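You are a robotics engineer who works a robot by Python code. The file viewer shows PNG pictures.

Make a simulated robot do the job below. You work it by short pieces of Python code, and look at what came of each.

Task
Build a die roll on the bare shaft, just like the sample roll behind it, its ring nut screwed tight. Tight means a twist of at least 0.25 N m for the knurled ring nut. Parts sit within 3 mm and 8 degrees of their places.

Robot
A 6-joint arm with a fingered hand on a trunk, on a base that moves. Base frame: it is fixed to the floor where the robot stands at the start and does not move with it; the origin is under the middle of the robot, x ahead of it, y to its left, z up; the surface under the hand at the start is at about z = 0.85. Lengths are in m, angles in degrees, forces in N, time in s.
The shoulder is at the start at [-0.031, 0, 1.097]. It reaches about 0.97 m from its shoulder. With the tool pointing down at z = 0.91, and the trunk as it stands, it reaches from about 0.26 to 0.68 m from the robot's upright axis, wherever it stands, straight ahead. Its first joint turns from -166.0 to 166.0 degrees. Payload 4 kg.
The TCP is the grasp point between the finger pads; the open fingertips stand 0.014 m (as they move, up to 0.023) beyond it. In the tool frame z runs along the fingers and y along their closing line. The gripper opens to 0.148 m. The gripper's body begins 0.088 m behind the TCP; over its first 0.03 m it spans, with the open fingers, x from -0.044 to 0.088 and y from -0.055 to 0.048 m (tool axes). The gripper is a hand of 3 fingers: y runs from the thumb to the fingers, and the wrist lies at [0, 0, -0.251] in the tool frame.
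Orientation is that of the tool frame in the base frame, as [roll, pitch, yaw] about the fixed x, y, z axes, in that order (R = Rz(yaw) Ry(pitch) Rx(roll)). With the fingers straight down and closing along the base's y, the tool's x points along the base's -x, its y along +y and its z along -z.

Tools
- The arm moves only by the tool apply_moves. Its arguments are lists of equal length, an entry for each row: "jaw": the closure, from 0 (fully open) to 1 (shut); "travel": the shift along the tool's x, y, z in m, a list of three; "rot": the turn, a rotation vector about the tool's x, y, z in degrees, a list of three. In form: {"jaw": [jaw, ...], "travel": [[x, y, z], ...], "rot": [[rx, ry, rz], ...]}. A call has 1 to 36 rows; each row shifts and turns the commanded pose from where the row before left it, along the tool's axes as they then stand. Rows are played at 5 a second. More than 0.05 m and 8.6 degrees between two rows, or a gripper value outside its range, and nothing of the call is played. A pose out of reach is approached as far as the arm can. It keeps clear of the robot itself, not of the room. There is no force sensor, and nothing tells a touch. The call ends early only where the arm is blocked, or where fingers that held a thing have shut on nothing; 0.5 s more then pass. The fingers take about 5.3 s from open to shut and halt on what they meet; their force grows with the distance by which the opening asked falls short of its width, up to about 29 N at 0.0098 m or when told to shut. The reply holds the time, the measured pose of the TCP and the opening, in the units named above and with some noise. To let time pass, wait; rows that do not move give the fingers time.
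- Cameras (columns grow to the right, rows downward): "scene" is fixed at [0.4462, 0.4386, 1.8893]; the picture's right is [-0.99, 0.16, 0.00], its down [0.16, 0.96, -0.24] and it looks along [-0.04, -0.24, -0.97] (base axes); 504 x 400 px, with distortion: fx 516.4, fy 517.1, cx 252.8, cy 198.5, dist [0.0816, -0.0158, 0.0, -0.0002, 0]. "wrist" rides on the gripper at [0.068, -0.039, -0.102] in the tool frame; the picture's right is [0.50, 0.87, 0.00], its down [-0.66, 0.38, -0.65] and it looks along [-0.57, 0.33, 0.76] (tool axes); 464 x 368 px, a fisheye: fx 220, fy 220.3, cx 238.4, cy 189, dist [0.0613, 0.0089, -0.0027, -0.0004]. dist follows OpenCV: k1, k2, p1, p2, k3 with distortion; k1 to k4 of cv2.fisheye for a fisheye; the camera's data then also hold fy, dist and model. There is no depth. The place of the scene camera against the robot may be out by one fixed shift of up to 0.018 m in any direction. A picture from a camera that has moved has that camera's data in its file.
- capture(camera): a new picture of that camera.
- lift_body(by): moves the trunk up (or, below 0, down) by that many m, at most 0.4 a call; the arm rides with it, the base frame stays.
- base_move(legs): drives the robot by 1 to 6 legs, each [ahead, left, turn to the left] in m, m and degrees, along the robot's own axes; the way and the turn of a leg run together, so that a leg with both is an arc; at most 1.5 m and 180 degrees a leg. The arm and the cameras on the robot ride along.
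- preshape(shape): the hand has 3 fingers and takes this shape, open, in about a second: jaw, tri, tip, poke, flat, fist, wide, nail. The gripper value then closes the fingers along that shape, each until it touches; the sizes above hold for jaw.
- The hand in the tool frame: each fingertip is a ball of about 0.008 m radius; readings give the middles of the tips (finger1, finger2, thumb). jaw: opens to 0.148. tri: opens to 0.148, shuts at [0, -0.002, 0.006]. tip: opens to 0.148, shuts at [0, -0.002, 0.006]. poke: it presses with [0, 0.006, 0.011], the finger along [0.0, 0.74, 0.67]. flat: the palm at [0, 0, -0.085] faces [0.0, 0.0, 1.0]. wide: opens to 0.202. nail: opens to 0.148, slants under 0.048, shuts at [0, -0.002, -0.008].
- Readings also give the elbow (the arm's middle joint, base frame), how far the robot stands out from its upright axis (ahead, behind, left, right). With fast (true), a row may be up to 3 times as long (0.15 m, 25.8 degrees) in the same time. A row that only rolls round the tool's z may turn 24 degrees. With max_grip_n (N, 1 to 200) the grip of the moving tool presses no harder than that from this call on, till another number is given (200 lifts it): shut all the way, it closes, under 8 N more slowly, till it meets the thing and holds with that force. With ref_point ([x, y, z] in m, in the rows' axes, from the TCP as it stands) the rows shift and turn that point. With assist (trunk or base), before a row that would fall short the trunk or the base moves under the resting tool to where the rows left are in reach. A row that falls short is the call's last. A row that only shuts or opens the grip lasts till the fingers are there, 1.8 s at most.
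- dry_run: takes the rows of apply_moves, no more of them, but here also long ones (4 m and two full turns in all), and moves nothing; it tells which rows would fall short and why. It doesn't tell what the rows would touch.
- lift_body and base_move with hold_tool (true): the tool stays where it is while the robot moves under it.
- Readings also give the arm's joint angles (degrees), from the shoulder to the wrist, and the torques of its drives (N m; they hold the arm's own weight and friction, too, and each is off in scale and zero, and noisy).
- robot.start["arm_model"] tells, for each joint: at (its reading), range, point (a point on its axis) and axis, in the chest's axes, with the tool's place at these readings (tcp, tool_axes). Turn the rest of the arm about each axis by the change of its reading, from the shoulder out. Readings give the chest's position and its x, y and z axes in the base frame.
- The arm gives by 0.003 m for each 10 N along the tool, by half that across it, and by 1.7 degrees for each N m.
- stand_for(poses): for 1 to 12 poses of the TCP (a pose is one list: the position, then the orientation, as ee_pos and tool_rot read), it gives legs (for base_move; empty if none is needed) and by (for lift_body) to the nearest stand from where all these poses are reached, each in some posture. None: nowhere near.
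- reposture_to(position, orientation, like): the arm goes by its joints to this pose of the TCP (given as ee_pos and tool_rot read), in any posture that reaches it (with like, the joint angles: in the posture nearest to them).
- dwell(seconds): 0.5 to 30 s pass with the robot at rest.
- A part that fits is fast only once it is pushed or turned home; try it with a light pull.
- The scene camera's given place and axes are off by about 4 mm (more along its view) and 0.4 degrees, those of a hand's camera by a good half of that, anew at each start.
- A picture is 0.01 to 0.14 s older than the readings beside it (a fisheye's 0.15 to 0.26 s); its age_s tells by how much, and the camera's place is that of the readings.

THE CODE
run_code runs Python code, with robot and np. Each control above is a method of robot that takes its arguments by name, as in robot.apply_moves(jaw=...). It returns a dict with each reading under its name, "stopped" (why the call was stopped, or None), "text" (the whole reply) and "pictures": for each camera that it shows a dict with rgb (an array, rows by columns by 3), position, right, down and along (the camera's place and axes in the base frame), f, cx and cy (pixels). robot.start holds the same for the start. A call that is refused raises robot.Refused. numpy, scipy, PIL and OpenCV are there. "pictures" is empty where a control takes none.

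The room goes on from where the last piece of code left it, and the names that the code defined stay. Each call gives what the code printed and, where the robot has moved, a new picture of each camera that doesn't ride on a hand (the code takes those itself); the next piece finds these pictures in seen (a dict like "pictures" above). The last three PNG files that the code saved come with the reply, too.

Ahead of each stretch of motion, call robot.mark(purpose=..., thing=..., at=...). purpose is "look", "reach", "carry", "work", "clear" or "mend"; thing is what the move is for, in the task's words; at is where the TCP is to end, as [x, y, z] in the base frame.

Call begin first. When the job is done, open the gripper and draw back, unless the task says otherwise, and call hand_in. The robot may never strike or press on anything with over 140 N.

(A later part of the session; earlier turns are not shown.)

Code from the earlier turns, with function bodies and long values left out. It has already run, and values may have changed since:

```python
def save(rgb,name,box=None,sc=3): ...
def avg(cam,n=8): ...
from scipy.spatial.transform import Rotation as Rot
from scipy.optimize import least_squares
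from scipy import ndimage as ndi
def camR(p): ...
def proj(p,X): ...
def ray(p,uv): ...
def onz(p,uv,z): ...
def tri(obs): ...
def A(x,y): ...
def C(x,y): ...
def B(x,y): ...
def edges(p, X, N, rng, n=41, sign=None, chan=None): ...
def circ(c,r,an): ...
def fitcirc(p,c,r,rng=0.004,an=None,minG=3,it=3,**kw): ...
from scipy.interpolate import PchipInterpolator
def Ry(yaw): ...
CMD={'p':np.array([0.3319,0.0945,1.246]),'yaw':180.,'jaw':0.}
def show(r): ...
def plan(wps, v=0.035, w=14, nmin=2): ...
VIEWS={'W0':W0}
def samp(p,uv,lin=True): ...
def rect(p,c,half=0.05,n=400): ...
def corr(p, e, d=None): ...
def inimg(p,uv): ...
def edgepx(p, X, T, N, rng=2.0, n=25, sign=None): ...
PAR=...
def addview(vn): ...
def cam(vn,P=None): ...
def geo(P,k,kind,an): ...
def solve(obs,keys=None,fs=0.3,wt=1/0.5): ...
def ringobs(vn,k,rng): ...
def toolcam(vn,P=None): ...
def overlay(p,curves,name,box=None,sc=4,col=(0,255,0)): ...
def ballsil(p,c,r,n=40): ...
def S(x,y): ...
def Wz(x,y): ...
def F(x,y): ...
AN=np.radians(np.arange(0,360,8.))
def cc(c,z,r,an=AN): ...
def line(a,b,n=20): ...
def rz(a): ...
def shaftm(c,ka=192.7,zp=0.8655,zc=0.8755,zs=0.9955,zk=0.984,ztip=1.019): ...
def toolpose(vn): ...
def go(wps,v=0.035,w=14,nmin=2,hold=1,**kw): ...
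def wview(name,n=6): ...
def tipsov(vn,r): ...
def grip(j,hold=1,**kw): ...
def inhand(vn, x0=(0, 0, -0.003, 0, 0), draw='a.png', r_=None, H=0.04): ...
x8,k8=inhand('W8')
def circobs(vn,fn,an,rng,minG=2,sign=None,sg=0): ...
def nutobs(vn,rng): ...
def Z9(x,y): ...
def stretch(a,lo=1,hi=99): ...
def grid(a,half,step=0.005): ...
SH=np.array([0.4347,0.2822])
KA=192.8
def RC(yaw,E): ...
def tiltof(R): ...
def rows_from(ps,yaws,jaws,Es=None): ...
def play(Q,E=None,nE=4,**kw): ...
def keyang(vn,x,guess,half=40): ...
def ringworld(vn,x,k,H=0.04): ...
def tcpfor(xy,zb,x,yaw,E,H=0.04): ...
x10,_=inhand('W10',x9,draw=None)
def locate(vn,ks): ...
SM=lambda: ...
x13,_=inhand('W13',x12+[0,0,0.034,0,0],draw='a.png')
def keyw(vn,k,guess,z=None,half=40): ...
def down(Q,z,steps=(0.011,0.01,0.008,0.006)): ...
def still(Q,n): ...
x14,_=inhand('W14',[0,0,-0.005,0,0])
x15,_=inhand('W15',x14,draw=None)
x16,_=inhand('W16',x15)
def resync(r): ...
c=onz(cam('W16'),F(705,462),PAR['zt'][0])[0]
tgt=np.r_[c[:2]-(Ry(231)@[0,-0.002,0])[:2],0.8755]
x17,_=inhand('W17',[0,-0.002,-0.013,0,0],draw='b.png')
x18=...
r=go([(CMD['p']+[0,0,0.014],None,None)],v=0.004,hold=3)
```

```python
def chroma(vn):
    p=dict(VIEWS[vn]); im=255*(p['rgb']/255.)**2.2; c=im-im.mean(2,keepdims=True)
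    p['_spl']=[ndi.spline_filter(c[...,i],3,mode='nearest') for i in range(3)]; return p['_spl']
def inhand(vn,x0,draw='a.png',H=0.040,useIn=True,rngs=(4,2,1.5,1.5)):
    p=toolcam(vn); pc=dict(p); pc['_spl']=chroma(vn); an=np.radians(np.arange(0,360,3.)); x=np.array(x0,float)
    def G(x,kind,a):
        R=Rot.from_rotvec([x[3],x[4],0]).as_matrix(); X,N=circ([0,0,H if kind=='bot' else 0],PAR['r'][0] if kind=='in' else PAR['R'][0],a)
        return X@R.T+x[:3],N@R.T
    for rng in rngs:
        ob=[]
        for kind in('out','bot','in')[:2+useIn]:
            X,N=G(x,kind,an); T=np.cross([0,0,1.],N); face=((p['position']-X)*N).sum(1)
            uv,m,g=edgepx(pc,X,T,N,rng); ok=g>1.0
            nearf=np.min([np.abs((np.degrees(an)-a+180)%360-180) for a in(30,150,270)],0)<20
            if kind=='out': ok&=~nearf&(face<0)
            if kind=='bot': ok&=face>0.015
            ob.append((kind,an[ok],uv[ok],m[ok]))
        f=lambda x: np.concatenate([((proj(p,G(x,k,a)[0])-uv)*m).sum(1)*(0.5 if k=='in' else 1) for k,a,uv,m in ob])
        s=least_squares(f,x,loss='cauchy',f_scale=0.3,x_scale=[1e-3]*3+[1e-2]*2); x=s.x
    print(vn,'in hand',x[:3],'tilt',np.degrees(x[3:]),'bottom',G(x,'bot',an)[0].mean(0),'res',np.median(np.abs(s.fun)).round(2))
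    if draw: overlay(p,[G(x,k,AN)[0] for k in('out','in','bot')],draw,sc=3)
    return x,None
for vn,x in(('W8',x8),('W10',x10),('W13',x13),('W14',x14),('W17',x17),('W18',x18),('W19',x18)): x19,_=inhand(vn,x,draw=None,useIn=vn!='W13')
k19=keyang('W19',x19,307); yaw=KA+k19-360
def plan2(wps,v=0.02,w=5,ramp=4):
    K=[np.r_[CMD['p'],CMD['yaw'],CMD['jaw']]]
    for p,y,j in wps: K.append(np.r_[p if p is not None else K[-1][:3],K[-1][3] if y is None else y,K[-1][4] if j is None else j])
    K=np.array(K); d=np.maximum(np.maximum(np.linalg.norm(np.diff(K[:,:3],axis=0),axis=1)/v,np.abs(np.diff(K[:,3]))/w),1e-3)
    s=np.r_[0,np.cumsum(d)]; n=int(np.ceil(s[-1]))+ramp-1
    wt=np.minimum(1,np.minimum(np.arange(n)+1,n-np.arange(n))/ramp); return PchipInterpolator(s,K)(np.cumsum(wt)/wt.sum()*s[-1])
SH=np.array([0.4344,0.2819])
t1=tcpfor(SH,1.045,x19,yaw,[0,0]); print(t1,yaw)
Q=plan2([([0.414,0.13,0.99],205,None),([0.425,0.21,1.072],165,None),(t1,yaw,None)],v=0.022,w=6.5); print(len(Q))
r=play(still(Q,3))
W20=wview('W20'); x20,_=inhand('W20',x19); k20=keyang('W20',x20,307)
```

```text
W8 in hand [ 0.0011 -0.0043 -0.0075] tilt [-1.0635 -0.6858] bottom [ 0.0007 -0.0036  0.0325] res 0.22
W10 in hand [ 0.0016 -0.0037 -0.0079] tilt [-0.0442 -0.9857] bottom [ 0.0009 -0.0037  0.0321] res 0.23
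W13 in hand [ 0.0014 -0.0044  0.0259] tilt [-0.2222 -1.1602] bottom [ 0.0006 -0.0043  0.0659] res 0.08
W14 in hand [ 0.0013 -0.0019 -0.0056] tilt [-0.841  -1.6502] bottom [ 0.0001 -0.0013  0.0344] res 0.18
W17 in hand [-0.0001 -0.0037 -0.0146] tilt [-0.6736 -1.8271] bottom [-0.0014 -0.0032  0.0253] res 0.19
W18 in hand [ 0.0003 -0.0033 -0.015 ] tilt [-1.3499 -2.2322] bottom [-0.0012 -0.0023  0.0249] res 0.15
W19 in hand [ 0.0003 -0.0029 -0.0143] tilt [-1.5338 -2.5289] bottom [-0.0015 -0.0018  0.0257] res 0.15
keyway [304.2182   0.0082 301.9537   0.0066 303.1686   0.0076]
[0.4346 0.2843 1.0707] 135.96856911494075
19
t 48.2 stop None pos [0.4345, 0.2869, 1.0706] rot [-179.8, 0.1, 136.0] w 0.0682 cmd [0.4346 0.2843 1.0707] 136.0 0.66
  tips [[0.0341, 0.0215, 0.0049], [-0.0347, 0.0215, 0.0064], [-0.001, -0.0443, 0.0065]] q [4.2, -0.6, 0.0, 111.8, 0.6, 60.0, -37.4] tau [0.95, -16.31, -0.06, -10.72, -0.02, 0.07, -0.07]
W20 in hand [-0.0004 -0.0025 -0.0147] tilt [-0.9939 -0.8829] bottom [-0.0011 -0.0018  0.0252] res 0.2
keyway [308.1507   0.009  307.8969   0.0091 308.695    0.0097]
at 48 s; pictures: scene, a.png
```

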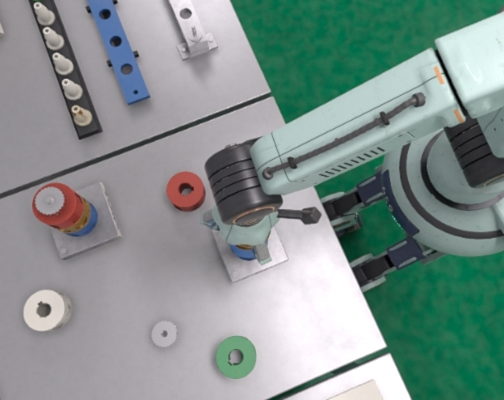

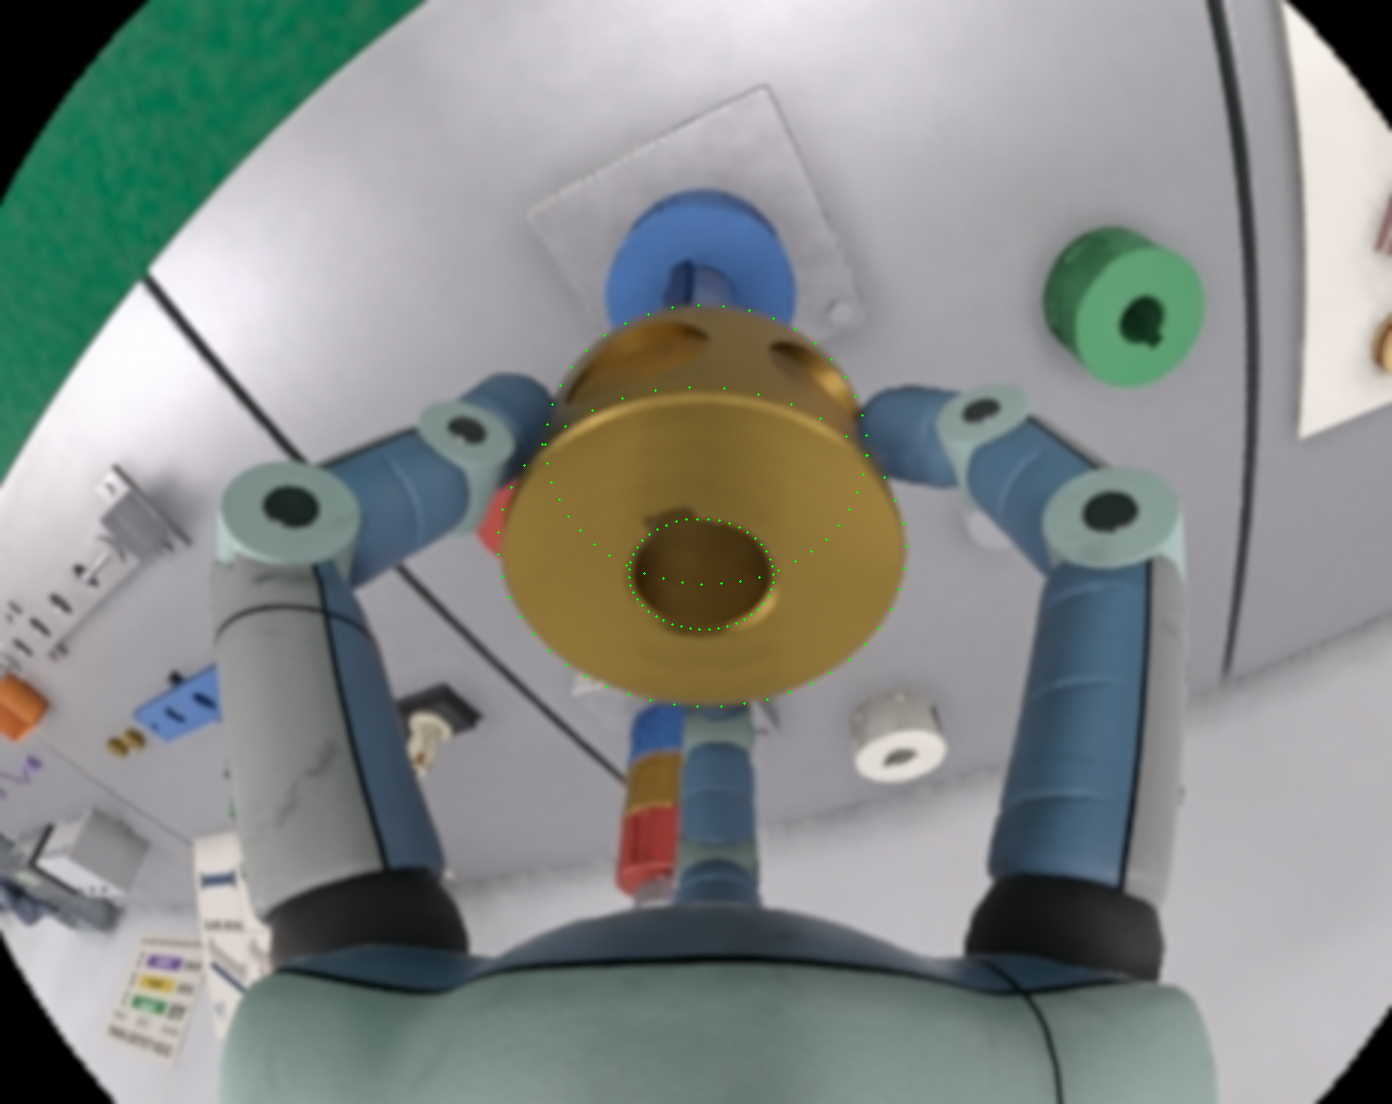

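```python
def inhand(vn,x0,draw='a.png',H=0.040,useIn=True,rngs=(2,1.5,1.5),tilt=None):
    p=toolcam(vn); an=np.radians(np.arange(0,360,3.)); x=np.array(x0,float)
    def G(x,kind,a):
        R=Rot.from_rotvec([x[3],x[4],0]).as_matrix(); X,N=circ([0,0,H if kind=='bot' else 0],PAR['r'][0] if kind=='in' else PAR['R'][0],a)
        return X@R.T+x[:3],N@R.T
    for rng in rngs:
        ob=[]
        for kind in('out','bot','in')[:2+useIn]:
            X,N=G(x,kind,an); T=np.cross([0,0,1.],N); face=((p['position']-X)*N).sum(1)
            uv,m,g=edgepx(p,X,T,N,rng); ok=g>1.5
            nearf=np.min([np.abs((np.degrees(an)-a+180)%360-180) for a in(30,150,270)],0)<20
            if kind=='out': ok&=~nearf
            if kind=='bot': ok&=face>0.015
            ob.append((kind,an[ok],uv[ok],m[ok],((face<0)|(kind=='bot'))[ok]*(kind!='in')))
        f=lambda x: np.concatenate([((proj(p,G(x,k,a)[0])-uv)*m).sum(1)+sg*PAR['bias'][1] for k,a,uv,m,sg in ob]+([] if tilt is None else [np.tile((np.degrees(x[3:])-tilt)*0.5,30)]))
        s=least_squares(f,x,loss='cauchy',f_scale=0.3,x_scale=[1e-3]*3+[1e-2]*2); x=s.x
    print(vn,'in hand',x[:3],'tilt',np.degrees(x[3:]),'bottom',G(x,'bot',an)[0].mean(0),'res',np.median(np.abs(s.fun)).round(2))
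    if draw: overlay(p,[G(x,k,AN)[0] for k in('out','in','bot')],draw,sc=3)
    return x,None
x20,_=inhand('W20',x18,draw=None,tilt=np.array([0,-0.5])); k20=keyang('W20',x20,307)
def stackobs(vn,z,rng):
    p=cam(vn); a0=np.arctan2(*(p['position'][:2]-SH)[::-1]); 
    return circobs(vn,lambda P,a:circ([0.434,0.2812,z],P['R'][0],a),a0+np.radians(np.r_[-115:-65:5,70:120:5]),rng,sg=1)+circobs(vn,lambda P,a:circ([0.434,0.2812,0.883],P['R'][0],a),a0+np.radians(np.r_[-45:46:5]),rng,sg=1)
def locate(vn,ks,z=None):
    for rng in(3,1.5):
        o=[o for k in ks for o in ringobs(vn,k,rng)]+(stackobs(vn,z,rng) if z else []); sd,rms=solve(o,['d'+vn])
    tp,R=toolpose(vn); print('located',vn,round(rms,3),PAR['d'+vn],tp,Rot.from_matrix(R).as_euler('xyz',degrees=True)); return o
print(toolpose('W20')[0]); locate('W20',['green','white']); print(ringworld('W20',x20,307)); locate('W20',['green','white'],0.923)
top,bot,E,ka=ringworld('W20',x20,307); print(top,bot,np.degrees(E),ka)
d=np.r_[SH-bot[:2],0]; yaw=CMD['yaw']+KA-ka; c=CMD['p']+d; print(d,yaw)
if np.linalg.norm(d)<0.005:
    r=go([(c-[0,0,0.01],yaw,None),(c-[0,0,bot[2]-1.009],yaw,None)],v=0.008,hold=3)
    W21=wview('W21'); x21,_=inhand('W21',x20,draw=None,tilt=np.array([0,-0.5])); k21=keyang('W21',x21,307)
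    locate('W21',['green','white']); top,bot,E,ka=ringworld('W21',x21,307); print(top,bot,np.degrees(E),ka)
    overlay(cam('W21'),SM()[5:10]+[cc(top,top[2],0.0129)],'a.png',(130,10,350,240),6);
```

```text
W20 in hand [-0.0012 -0.0018 -0.0138] tilt [-0.0651 -0.3859] bottom [-0.0014 -0.0017  0.0262] res 0.2
keyway [308.0214   0.009  307.8455   0.0091 307.5848   0.0091]
[0.4334 0.2876 1.0712]
located W20 0.161 [ 0.0005  0.0001  0.0001 -0.      0.0004  0.0017] [0.4337 0.2881 1.0712] [-179.8161    0.0008  135.9444]
(array([0.4333, 0.2861, 1.085 ]), array([0.4335, 0.2858, 1.045 ]), array([-0.0062, -0.0034]), np.float64(188.94544565907285))
located W20 0.168 [ 0.0001  0.0003 -0.0002  0.0004  0.0007  0.0019] [0.4335 0.2878 1.0715] [-179.8238   -0.029   135.9461]
[0.4331 0.2857 1.0853] [0.4333 0.2855 1.0453] [-0.328  -0.1793] 188.94714379890556
[ 0.0011 -0.0036  0.    ] 139.8214253160352
t 50.1 stop None pos [0.436, 0.282, 1.0333] rot [179.9, -0.1, 139.9] w 0.0682 cmd [0.4357 0.2807 1.0343] 139.8 0.66
  tips [[0.0341, 0.0215, 0.0049], [-0.0347, 0.0215, 0.0064], [-0.001, -0.0443, 0.0065]] q [4.9, 2.1, 0.0, 115.2, 0.9, 53.9, -42.3] tau [0.62, -16.49, -0.15, -10.15, -0.1, 0.02, -0.02]
W21 in hand [-0.0015 -0.0017 -0.0131] tilt [-0.0053 -0.2559] bottom [-0.0017 -0.0017  0.0269] res 0.14
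keyway [307.4682   0.0086 307.7547   0.0089 307.942    0.0093]
located W21 0.186 [ 0.0003 -0.0001 -0.0017 -0.0015  0.0019  0.0002] [0.4353 0.2839 1.0335] [179.9852  -0.0739 139.8383]
[0.4354 0.2817 1.0467] [0.4355 0.2816 1.0067] [-0.102  -0.1521] 192.8383596307372
at 50 s; pictures: scene, a.png
```

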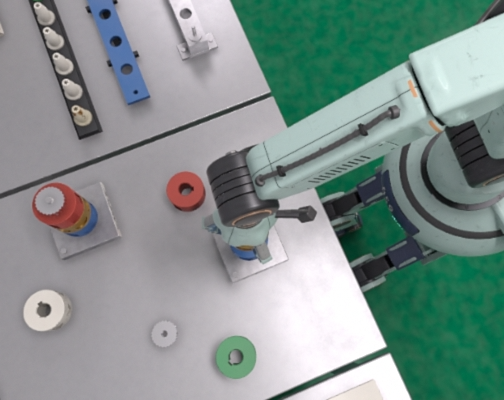

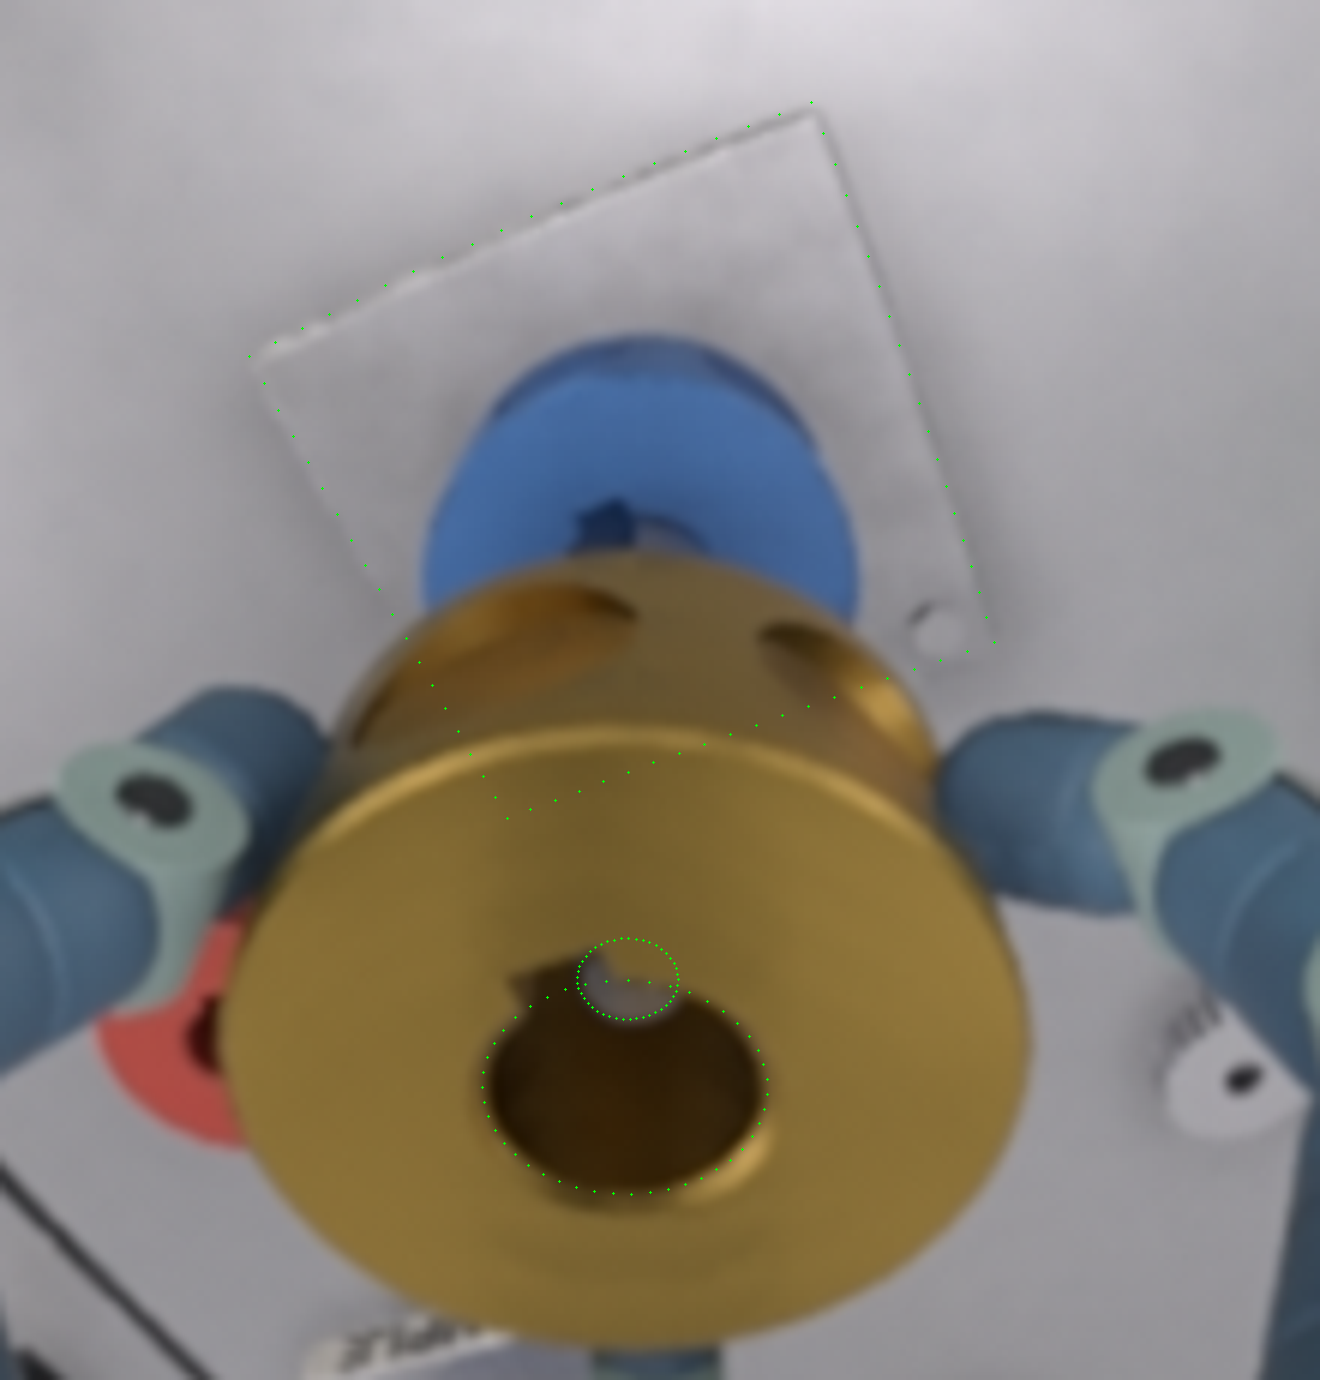

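```python
c=CMD['p']+[-0.0003,0.0006,0]; yaw=CMD['yaw']+0.3
robot.mark(purpose='carry',thing='yellow ring',at=[0.4355,0.2835,0.95])
r=go([(c-[0,0,0.002],yaw,None),(c-[0,0,0.024],yaw,None)],v=0.004,hold=1)
W22=wview('W22'); x22,_=inhand('W22',x21,draw='b.png',tilt=np.array([0,-0.4]))
if abs(x22[2]-x21[2])<0.002 and r['ee_pos'][2]<CMD['p'][2]+0.002 and r['joint torques'][1]<-14 and not r['stopped']:
    r=play(still(plan2([([c[0],c[1],0.9505],None,None)],v=0.009),3))
    W23=wview('W23'); x23,_=inhand('W23',x22,useIn=False,tilt=np.array([0,-0.4])); print(ringworld('W23',x23,307))
```

```text
t 52.0 stop None pos [0.4362, 0.2816, 1.0109] rot [-180.0, -0.1, 139.9] w 0.0682 cmd [0.4354 0.2813 1.0103] 140.1 0.66
  tips [[0.0338, 0.0199, 0.0054], [-0.034, 0.0207, 0.0055], [-0.001, -0.0443, 0.0065]] q [4.8, 4.0, 0.0, 117.1, 0.9, 50.1, -42.3] tau [0.81, -16.71, -0.11, -9.96, 0.05, -0.09, -0.02]
W22 in hand [-0.001  -0.0017 -0.0138] tilt [-0.0032 -0.3427] bottom [-0.0013 -0.0017  0.0262] res 0.13
t 54.8 stop None pos [0.4352, 0.2838, 0.9514] rot [179.9, -0.1, 139.9] w 0.0682 cmd [0.4354 0.2813 0.9505] 140.1 0.66
  tips [[0.0345, 0.0207, 0.0062], [-0.034, 0.0207, 0.0055], [-0.001, -0.0443, 0.0065]] q [4.8, 9.8, 0.0, 120.7, 1.1, 40.5, -42.4] tau [0.72, -17.33, -0.11, -8.76, 0.01, -0.34, -0.02]
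W23 in hand [-0.001  -0.0016 -0.014 ] tilt [-0.1097 -0.4801] bottom [-0.0013 -0.0016  0.026 ] res 0.05
(array([0.4341, 0.2808, 0.9648]), array([0.4344, 0.2806, 0.9248]), array([-0.0042, -0.007 ]), np.float64(192.88762376483817))
at 55 s; pictures: scene, b.png, a.png
```

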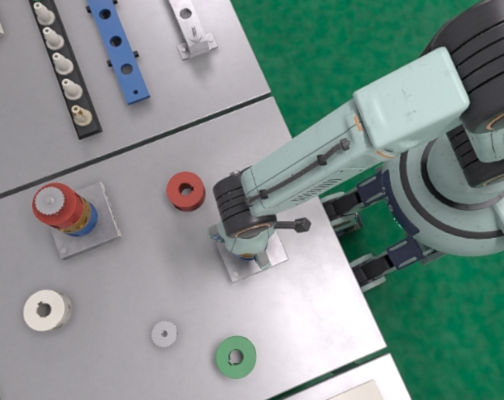

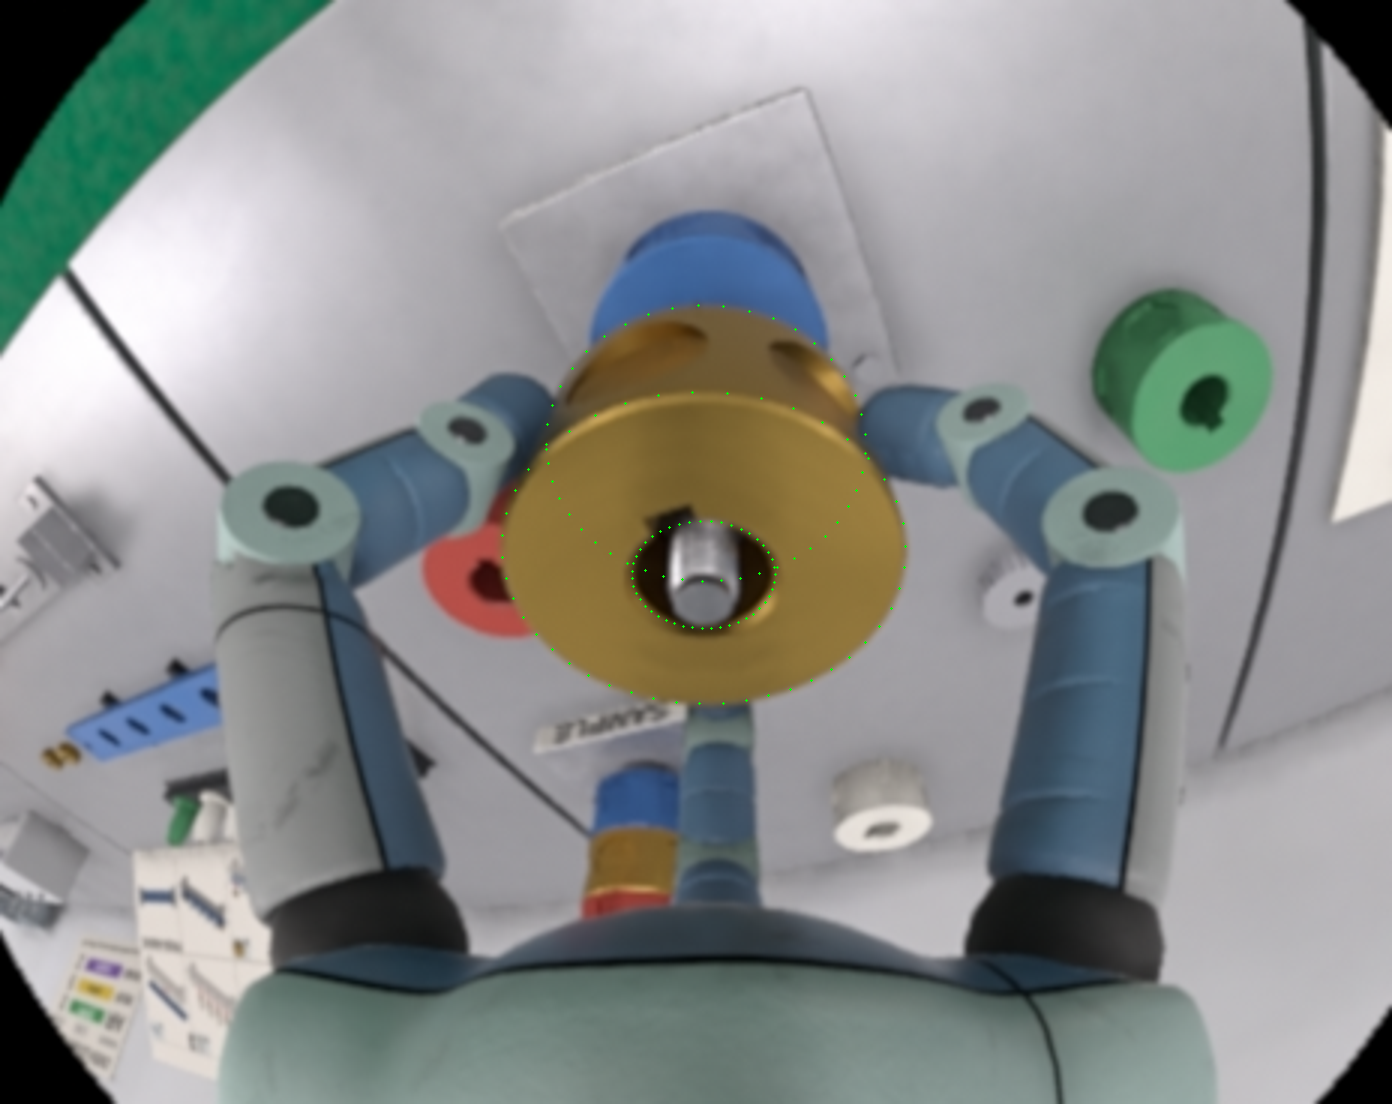

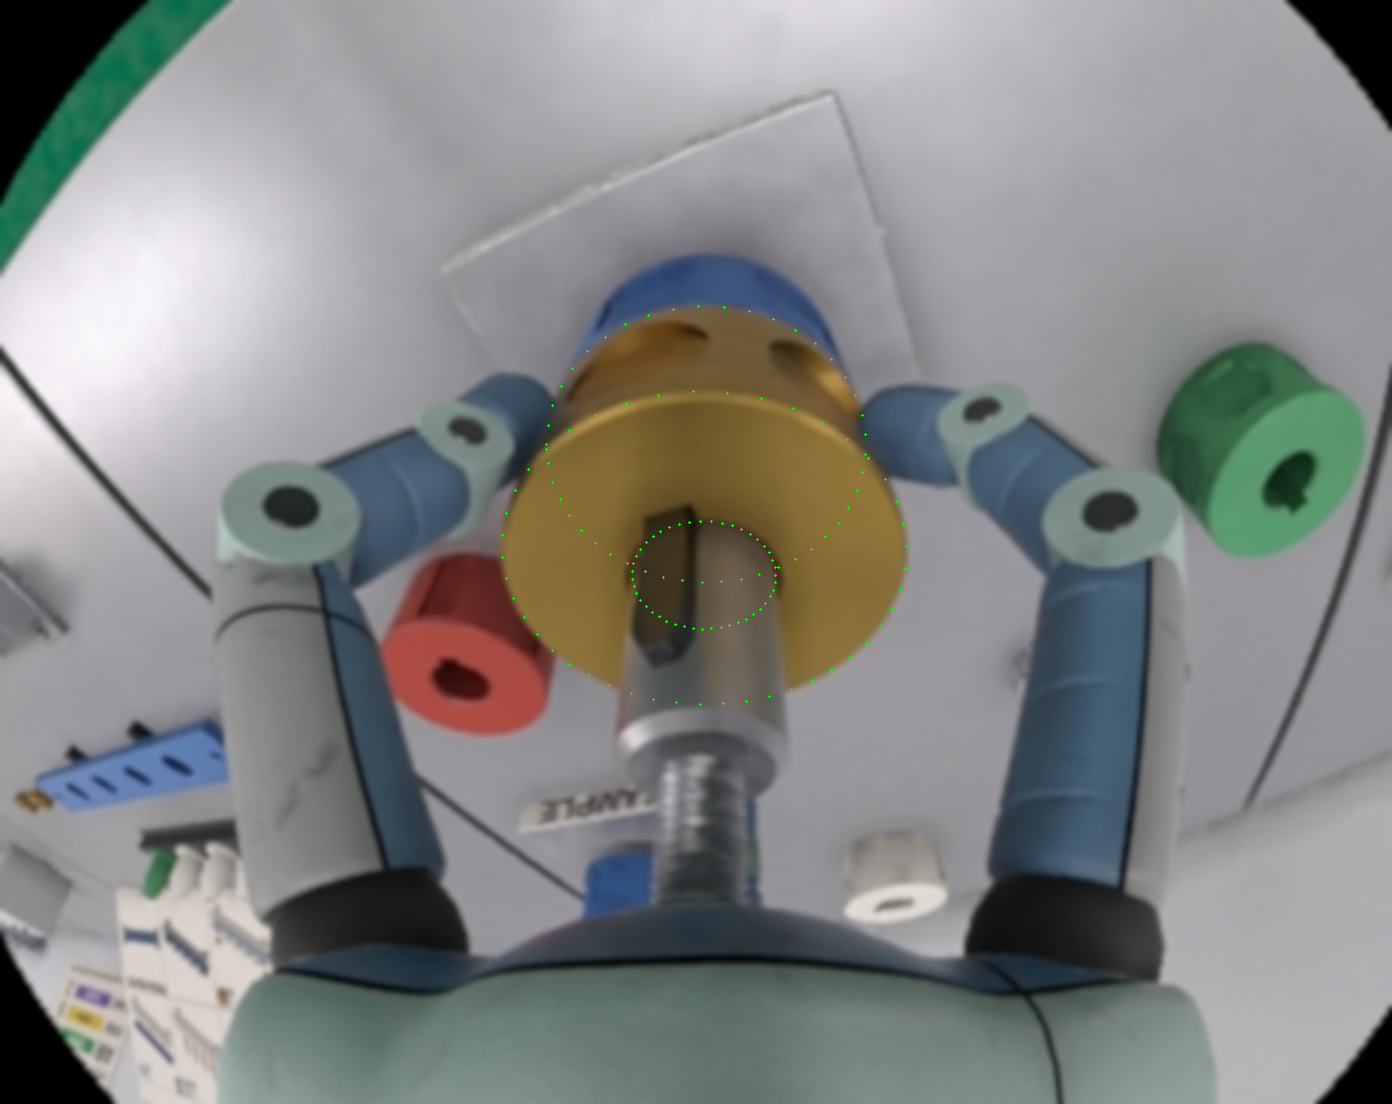

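```python
r=go([(CMD['p']-[0,0,0.0015],None,None)],nmin=1,hold=0)
robot.mark(purpose='clear',thing='yellow ring',at=[0.4354,0.2813,1.058])
r=grip(0.40,hold=1)
W24=wview('W24'); x24,_=inhand('W24',x23,draw='b.png',useIn=False,tilt=np.array([0,-0.4])); print(ringworld('W24',x24,307))
CMD['p']=CMD['p']+[0,0.0018,0]
tgt=np.r_[PAR['red']-(Ry(144.5)@[-0.0005,-0.0022,0])[:2],0.8765]
if r['width']>0.082:
    Q=plan([([0.436,0.282,1.058],141,0.32),([0.49,0.22,1.062],142.5,0.27),(tgt+[0,0,0.075],144.5,0.27),(tgt+[0,0,0.04],144.5,0.27)])
    robot.mark(purpose='reach',thing='red ring',at=tgt.tolist())
    r=play(still(down(Q,tgt[2]),3),max_grip_n=7.5)
    W25=wview('W25'); x25,_=inhand('W25',[0,-0.002,-0.012,0,0],rngs=(5,3,1.5,1.5)); k25=keyang('W25',x25,330)
```

```text
t 55.3 stop None pos [0.4351, 0.2837, 0.9513] rot [180.0, -0.1, 140.0] w 0.0682 cmd [0.4354 0.2813 0.949 ] 140.1 0.66
  tips [[0.0338, 0.021, 0.0055], [-0.034, 0.0207, 0.0055], [-0.001, -0.0443, 0.0065]] q [4.8, 9.8, 0.0, 120.8, 1.1, 40.5, -42.5] tau [0.87, -15.61, 0.0, -8.02, 0.0, -0.48, 0.04]
t 56.5 stop None pos [0.4357, 0.284, 0.9484] rot [-179.9, 0.0, 139.9] w 0.0882 cmd [0.4354 0.2813 0.949 ] 140.1 0.4
  tips [[0.0452, 0.0272, 0.0069], [-0.0447, 0.0276, 0.006], [0.0006, -0.053, 0.0056]] q [4.7, 10.1, 0.0, 120.8, 1.0, 40.3, -42.3] tau [0.79, -12.97, 0.05, -5.56, -0.05, 0.07, -0.04]
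W24 in hand [-0.0016 -0.0013 -0.0145] tilt [-0.068 -0.233] bottom [-0.0018 -0.0012  0.0255] res 0.08
(array([0.4363, 0.2805, 0.9634]), array([0.4365, 0.2804, 0.9234]), array([-0.0019, -0.0037]), np.float64(192.87513335514268))
t 60.4 stop None pos [0.5424, 0.1607, 0.8766] rot [-180.0, 0.0, 144.5] w 0.106 cmd [0.5422 0.1609 0.8765] 144.5 0.27
  tips [[0.0523, 0.0315, 0.0058], [-0.053, 0.0309, 0.0066], [0.0005, -0.0616, 0.0058]] q [20.3, 30.2, 0.0, 101.1, 4.8, 40.4, -65.2] tau [1.6, -19.06, -0.11, -5.53, -0.05, 0.03, -0.03]
W25 in hand [-0.0022 -0.0027 -0.0115] tilt [-0.3028  0.0017] bottom [-0.0022 -0.0025  0.0285] res 0.22
keyway [332.2907   0.0089 332.3634   0.0089 332.4604   0.0091]
at 60 s; pictures: scene, b.png, a.png
```

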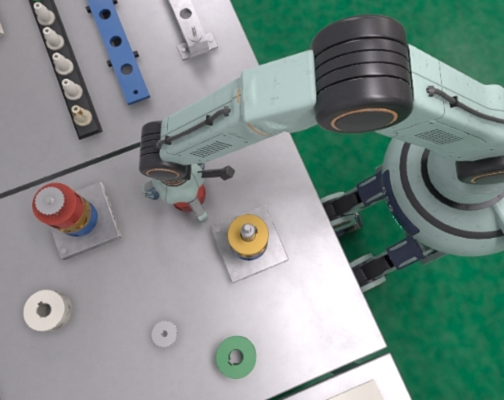

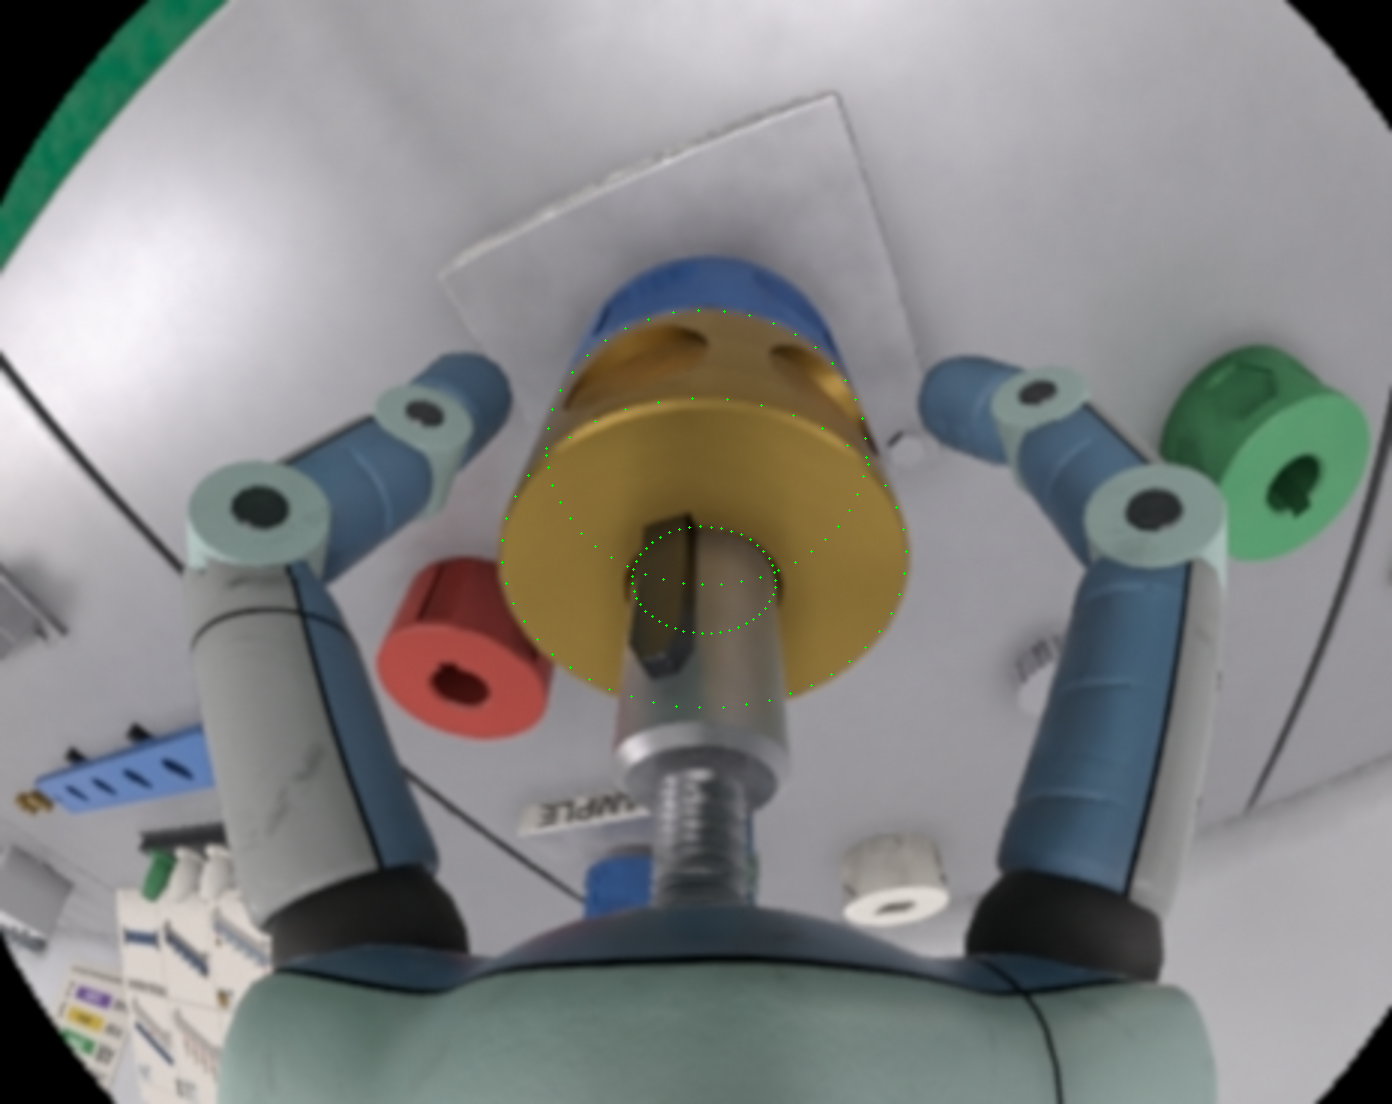

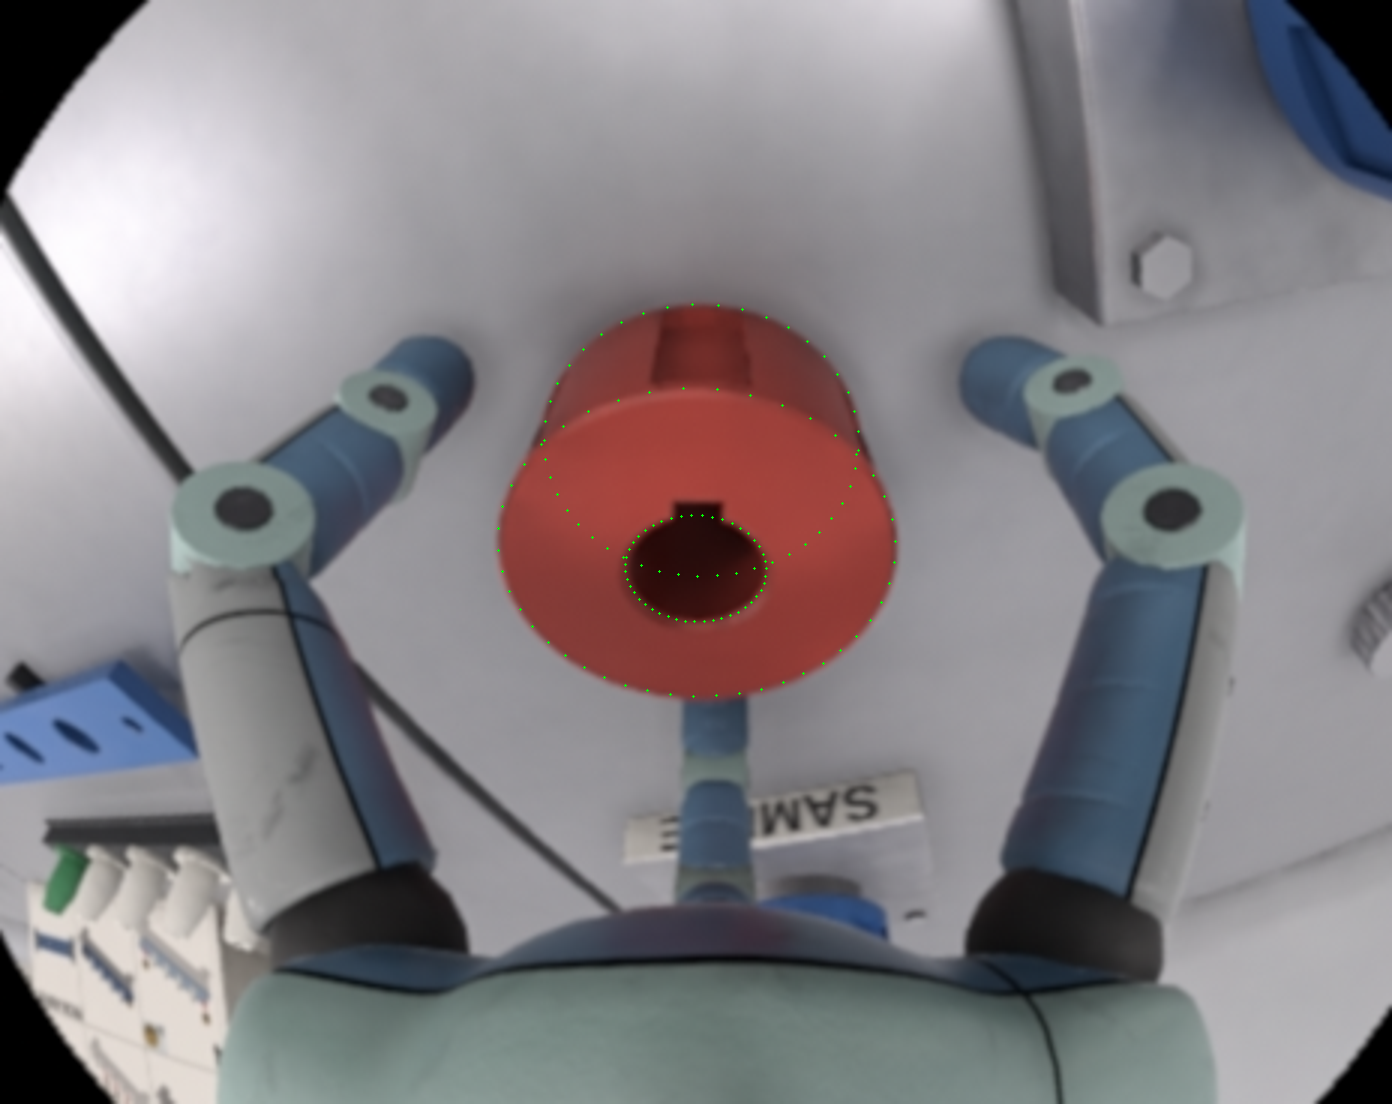

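```python
r=grip(0.62,hold=0,max_grip_n=7.5)
r=grip(0.62,hold=1,max_grip_n=20)
W26=wview('W26'); x26,_=inhand('W26',x25,draw=None,rngs=(4,2,1.5)); k26=keyang('W26',x26,332)
if 0.066<r['width']<0.076 and np.hypot(*x26[:2])<0.006:
    yaw=KA+k26-360; t1=tcpfor(SH,1.045,x26,yaw,[0,0]); print(t1,yaw)
    robot.mark(purpose='carry',thing='red ring',at=[t1[0],t1[1],0.992])
    Q=plan2([([0.535,0.168,0.99],150,None),([0.485,0.23,1.074],158,None),(t1,yaw,None)],v=0.028,w=6.5); print(len(Q))
    r=play(still(Q,3))
    W27=wview('W27'); x27,_=inhand('W27',x26); k27=keyang('W27',x27,332)
    locate('W27',['green']); top,bot,E,ka=ringworld('W27',x27,k27); print(top,bot,np.degrees(E),ka)
```

```text
t 62.0 stop None pos [0.5425, 0.1608, 0.8766] rot [-180.0, 0.0, 144.5] w 0.0701 cmd [0.5422 0.1609 0.8765] 144.5 0.62
  tips [[0.0358, 0.0196, 0.0052], [-0.035, 0.0197, 0.006], [0.0004, -0.0454, 0.0063]] q [20.3, 30.2, 0.0, 101.1, 4.7, 40.4, -65.1] tau [1.83, -18.22, 0.02, -5.62, -0.15, 0.13, -0.02]
t 62.5 stop None pos [0.5424, 0.1606, 0.8761] rot [-180.0, 0.0, 144.5] w 0.0698 cmd [0.5422 0.1609 0.8765] 144.5 0.62
  tips [[0.0349, 0.0193, 0.0061], [-0.0353, 0.0201, 0.0049], [0.0001, -0.0459, 0.0055]] q [20.3, 30.2, 0.0, 101.2, 4.8, 40.3, -65.2] tau [1.47, -18.91, -0.16, -6.25, -0.13, 0.15, 0.01]
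W26 in hand [-0.0012 -0.0033 -0.0123] tilt [-0.5476 -0.227 ] bottom [-0.0014 -0.0029  0.0277] res 0.3
keyway [332.2804   0.0089 332.3593   0.0089 332.5318   0.0089]
[0.4338 0.2851 1.0727] 165.15928269345295
14
t 66.0 stop None pos [0.4325, 0.2862, 1.0722] rot [-179.8, -0.2, 165.1] w 0.0696 cmd [0.4338 0.2851 1.0727] 165.2 0.62
  tips [[0.0341, 0.0195, 0.0062], [-0.0353, 0.0201, 0.0049], [0.0008, -0.0447, 0.0049]] q [4.6, -0.7, 0.0, 111.6, 0.8, 60.6, -67.0] tau [1.07, -11.23, -0.04, -7.83, -0.02, 0.11, -0.07]
W27 in hand [-0.0014 -0.0032 -0.0124] tilt [-0.6449 -0.2844] bottom [-0.0016 -0.0027  0.0276] res 0.3
keyway [332.4786   0.0091 332.508    0.0093 332.3838   0.0087]
located W27 0.311 [ 0.0003  0.0002 -0.0001 -0.0003  0.0007  0.0003] [0.4329 0.2863 1.0727] [-179.8563   -0.3481  165.1564]
[0.4335 0.2829 1.085 ] [0.4335 0.2832 1.045 ] [ 0.5009 -0.0669] 192.67591513557787
at 66 s; pictures: scene, a.png
```

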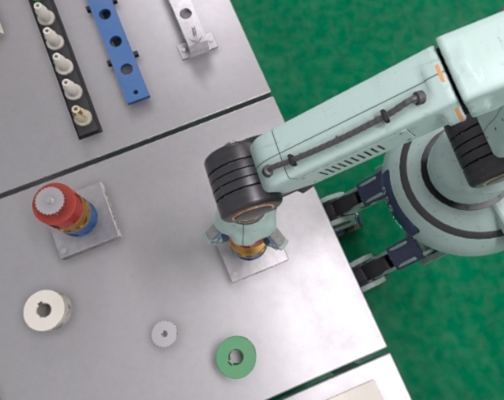

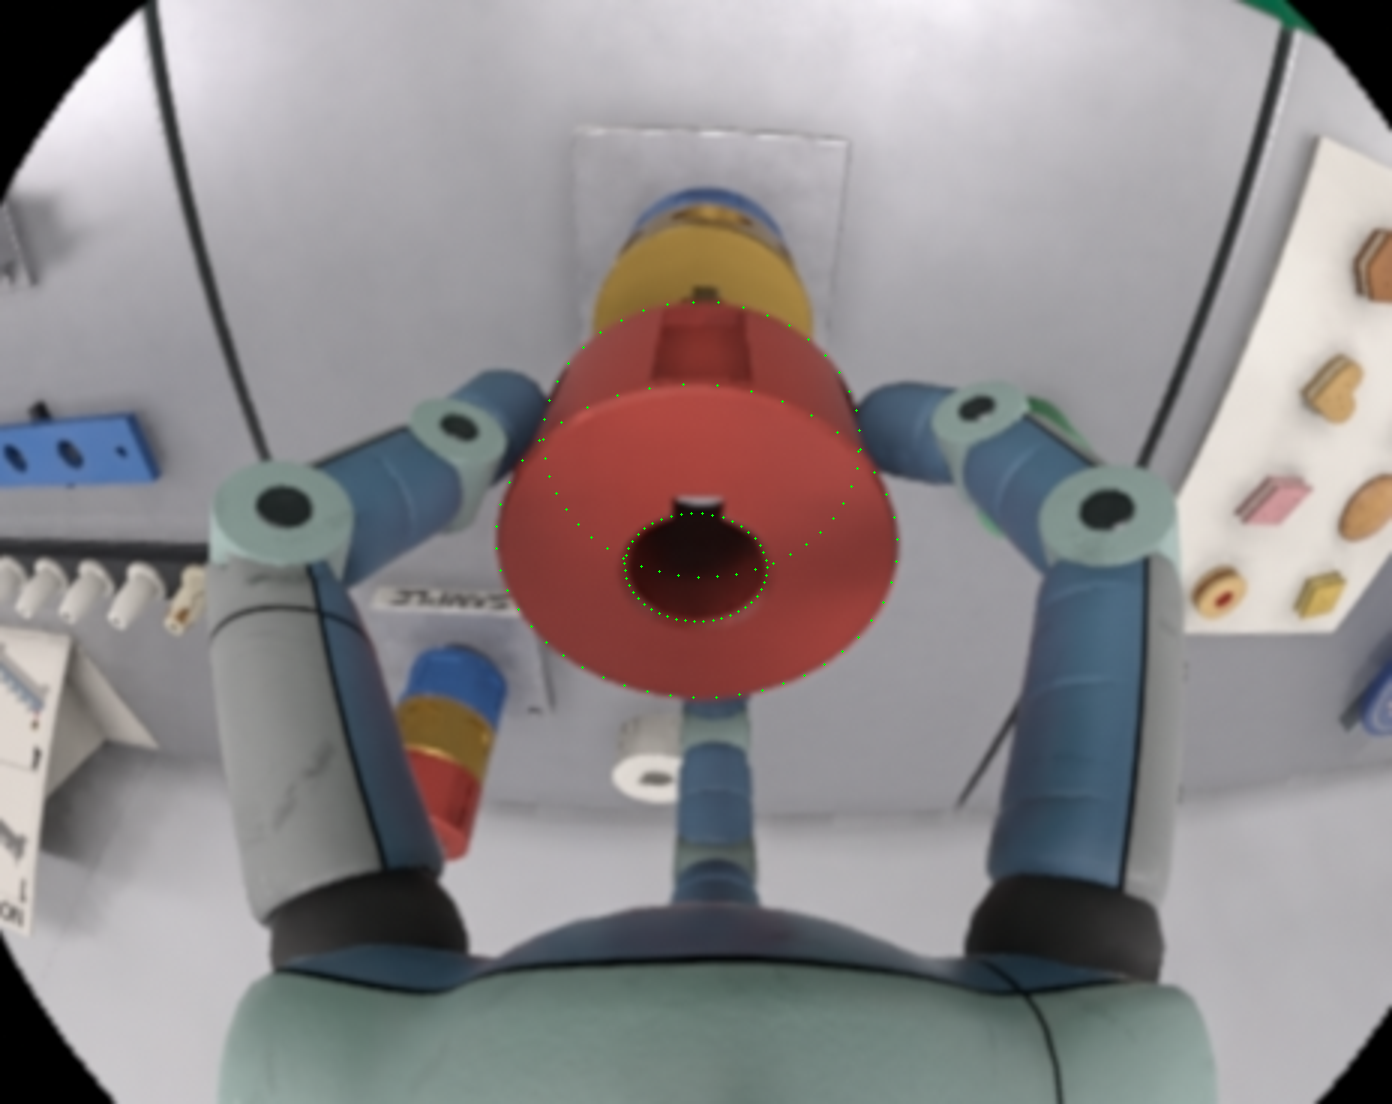

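```python
locate('W27',['white'],0.9634); top,bot,E,ka=ringworld('W27',x27,k27); print(top,bot,np.degrees(E),ka)
d=np.r_[SH-bot[:2],0]; c=CMD['p']+d; print(d)
r=go([(c-[0,0,0.01],None,None),(c-[0,0,bot[2]-1.009],None,None)],v=0.009,hold=3)
W28=wview('W28'); x28,_=inhand('W28',x27,draw=None); k28=keyang('W28',x28,332)
locate('W28',[],0.9634); top,bot,E,ka=ringworld('W28',x28,k28); print(top,bot,np.degrees(E),ka)
overlay(cam('W28'),SM()[5:10]+[cc(top,top[2],0.0129)],'a.png',(130,10,350,240),6);
```

```text
located W27 0.198 [-0.0004 -0.0005 -0.0007 -0.0001  0.0002 -0.0013] [0.4322 0.2853 1.0727] [-179.7806   -0.3169  165.2046]
[0.4328 0.282  1.0851] [0.4329 0.2823 1.0451] [ 0.4198 -0.0773] 192.72478940469253
[ 0.0015 -0.0004  0.    ]
t 67.9 stop None pos [0.4348, 0.2837, 1.0368] rot [-179.9, 0.1, 165.1] w 0.0696 cmd [0.4353 0.2847 1.0366] 165.2 0.62
  tips [[0.0342, 0.0189, 0.0056], [-0.0353, 0.0201, 0.0049], [-0.0001, -0.0456, 0.005]] q [4.7, 1.9, 0.0, 115.0, 0.7, 54.3, -67.0] tau [0.72, -12.37, -0.06, -7.3, -0.06, 0.08, -0.05]
W28 in hand [-0.0012 -0.0033 -0.0124] tilt [-0.4788 -0.235 ] bottom [-0.0014 -0.0029  0.0276] res 0.3
keyway [331.4217   0.0089 331.4052   0.0089 331.3648   0.0089]
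located W28 0.222 [-0.0006 -0.0005 -0.0003  0.001  -0.0008 -0.0003] [0.4344 0.284  1.0354] [-179.8373   -0.0549  165.027 ]
[0.4347 0.2805 1.0478] [0.4349 0.2807 1.0078] [ 0.2588 -0.2556] 193.62150956269667
at 68 s; pictures: scene, a.png
```

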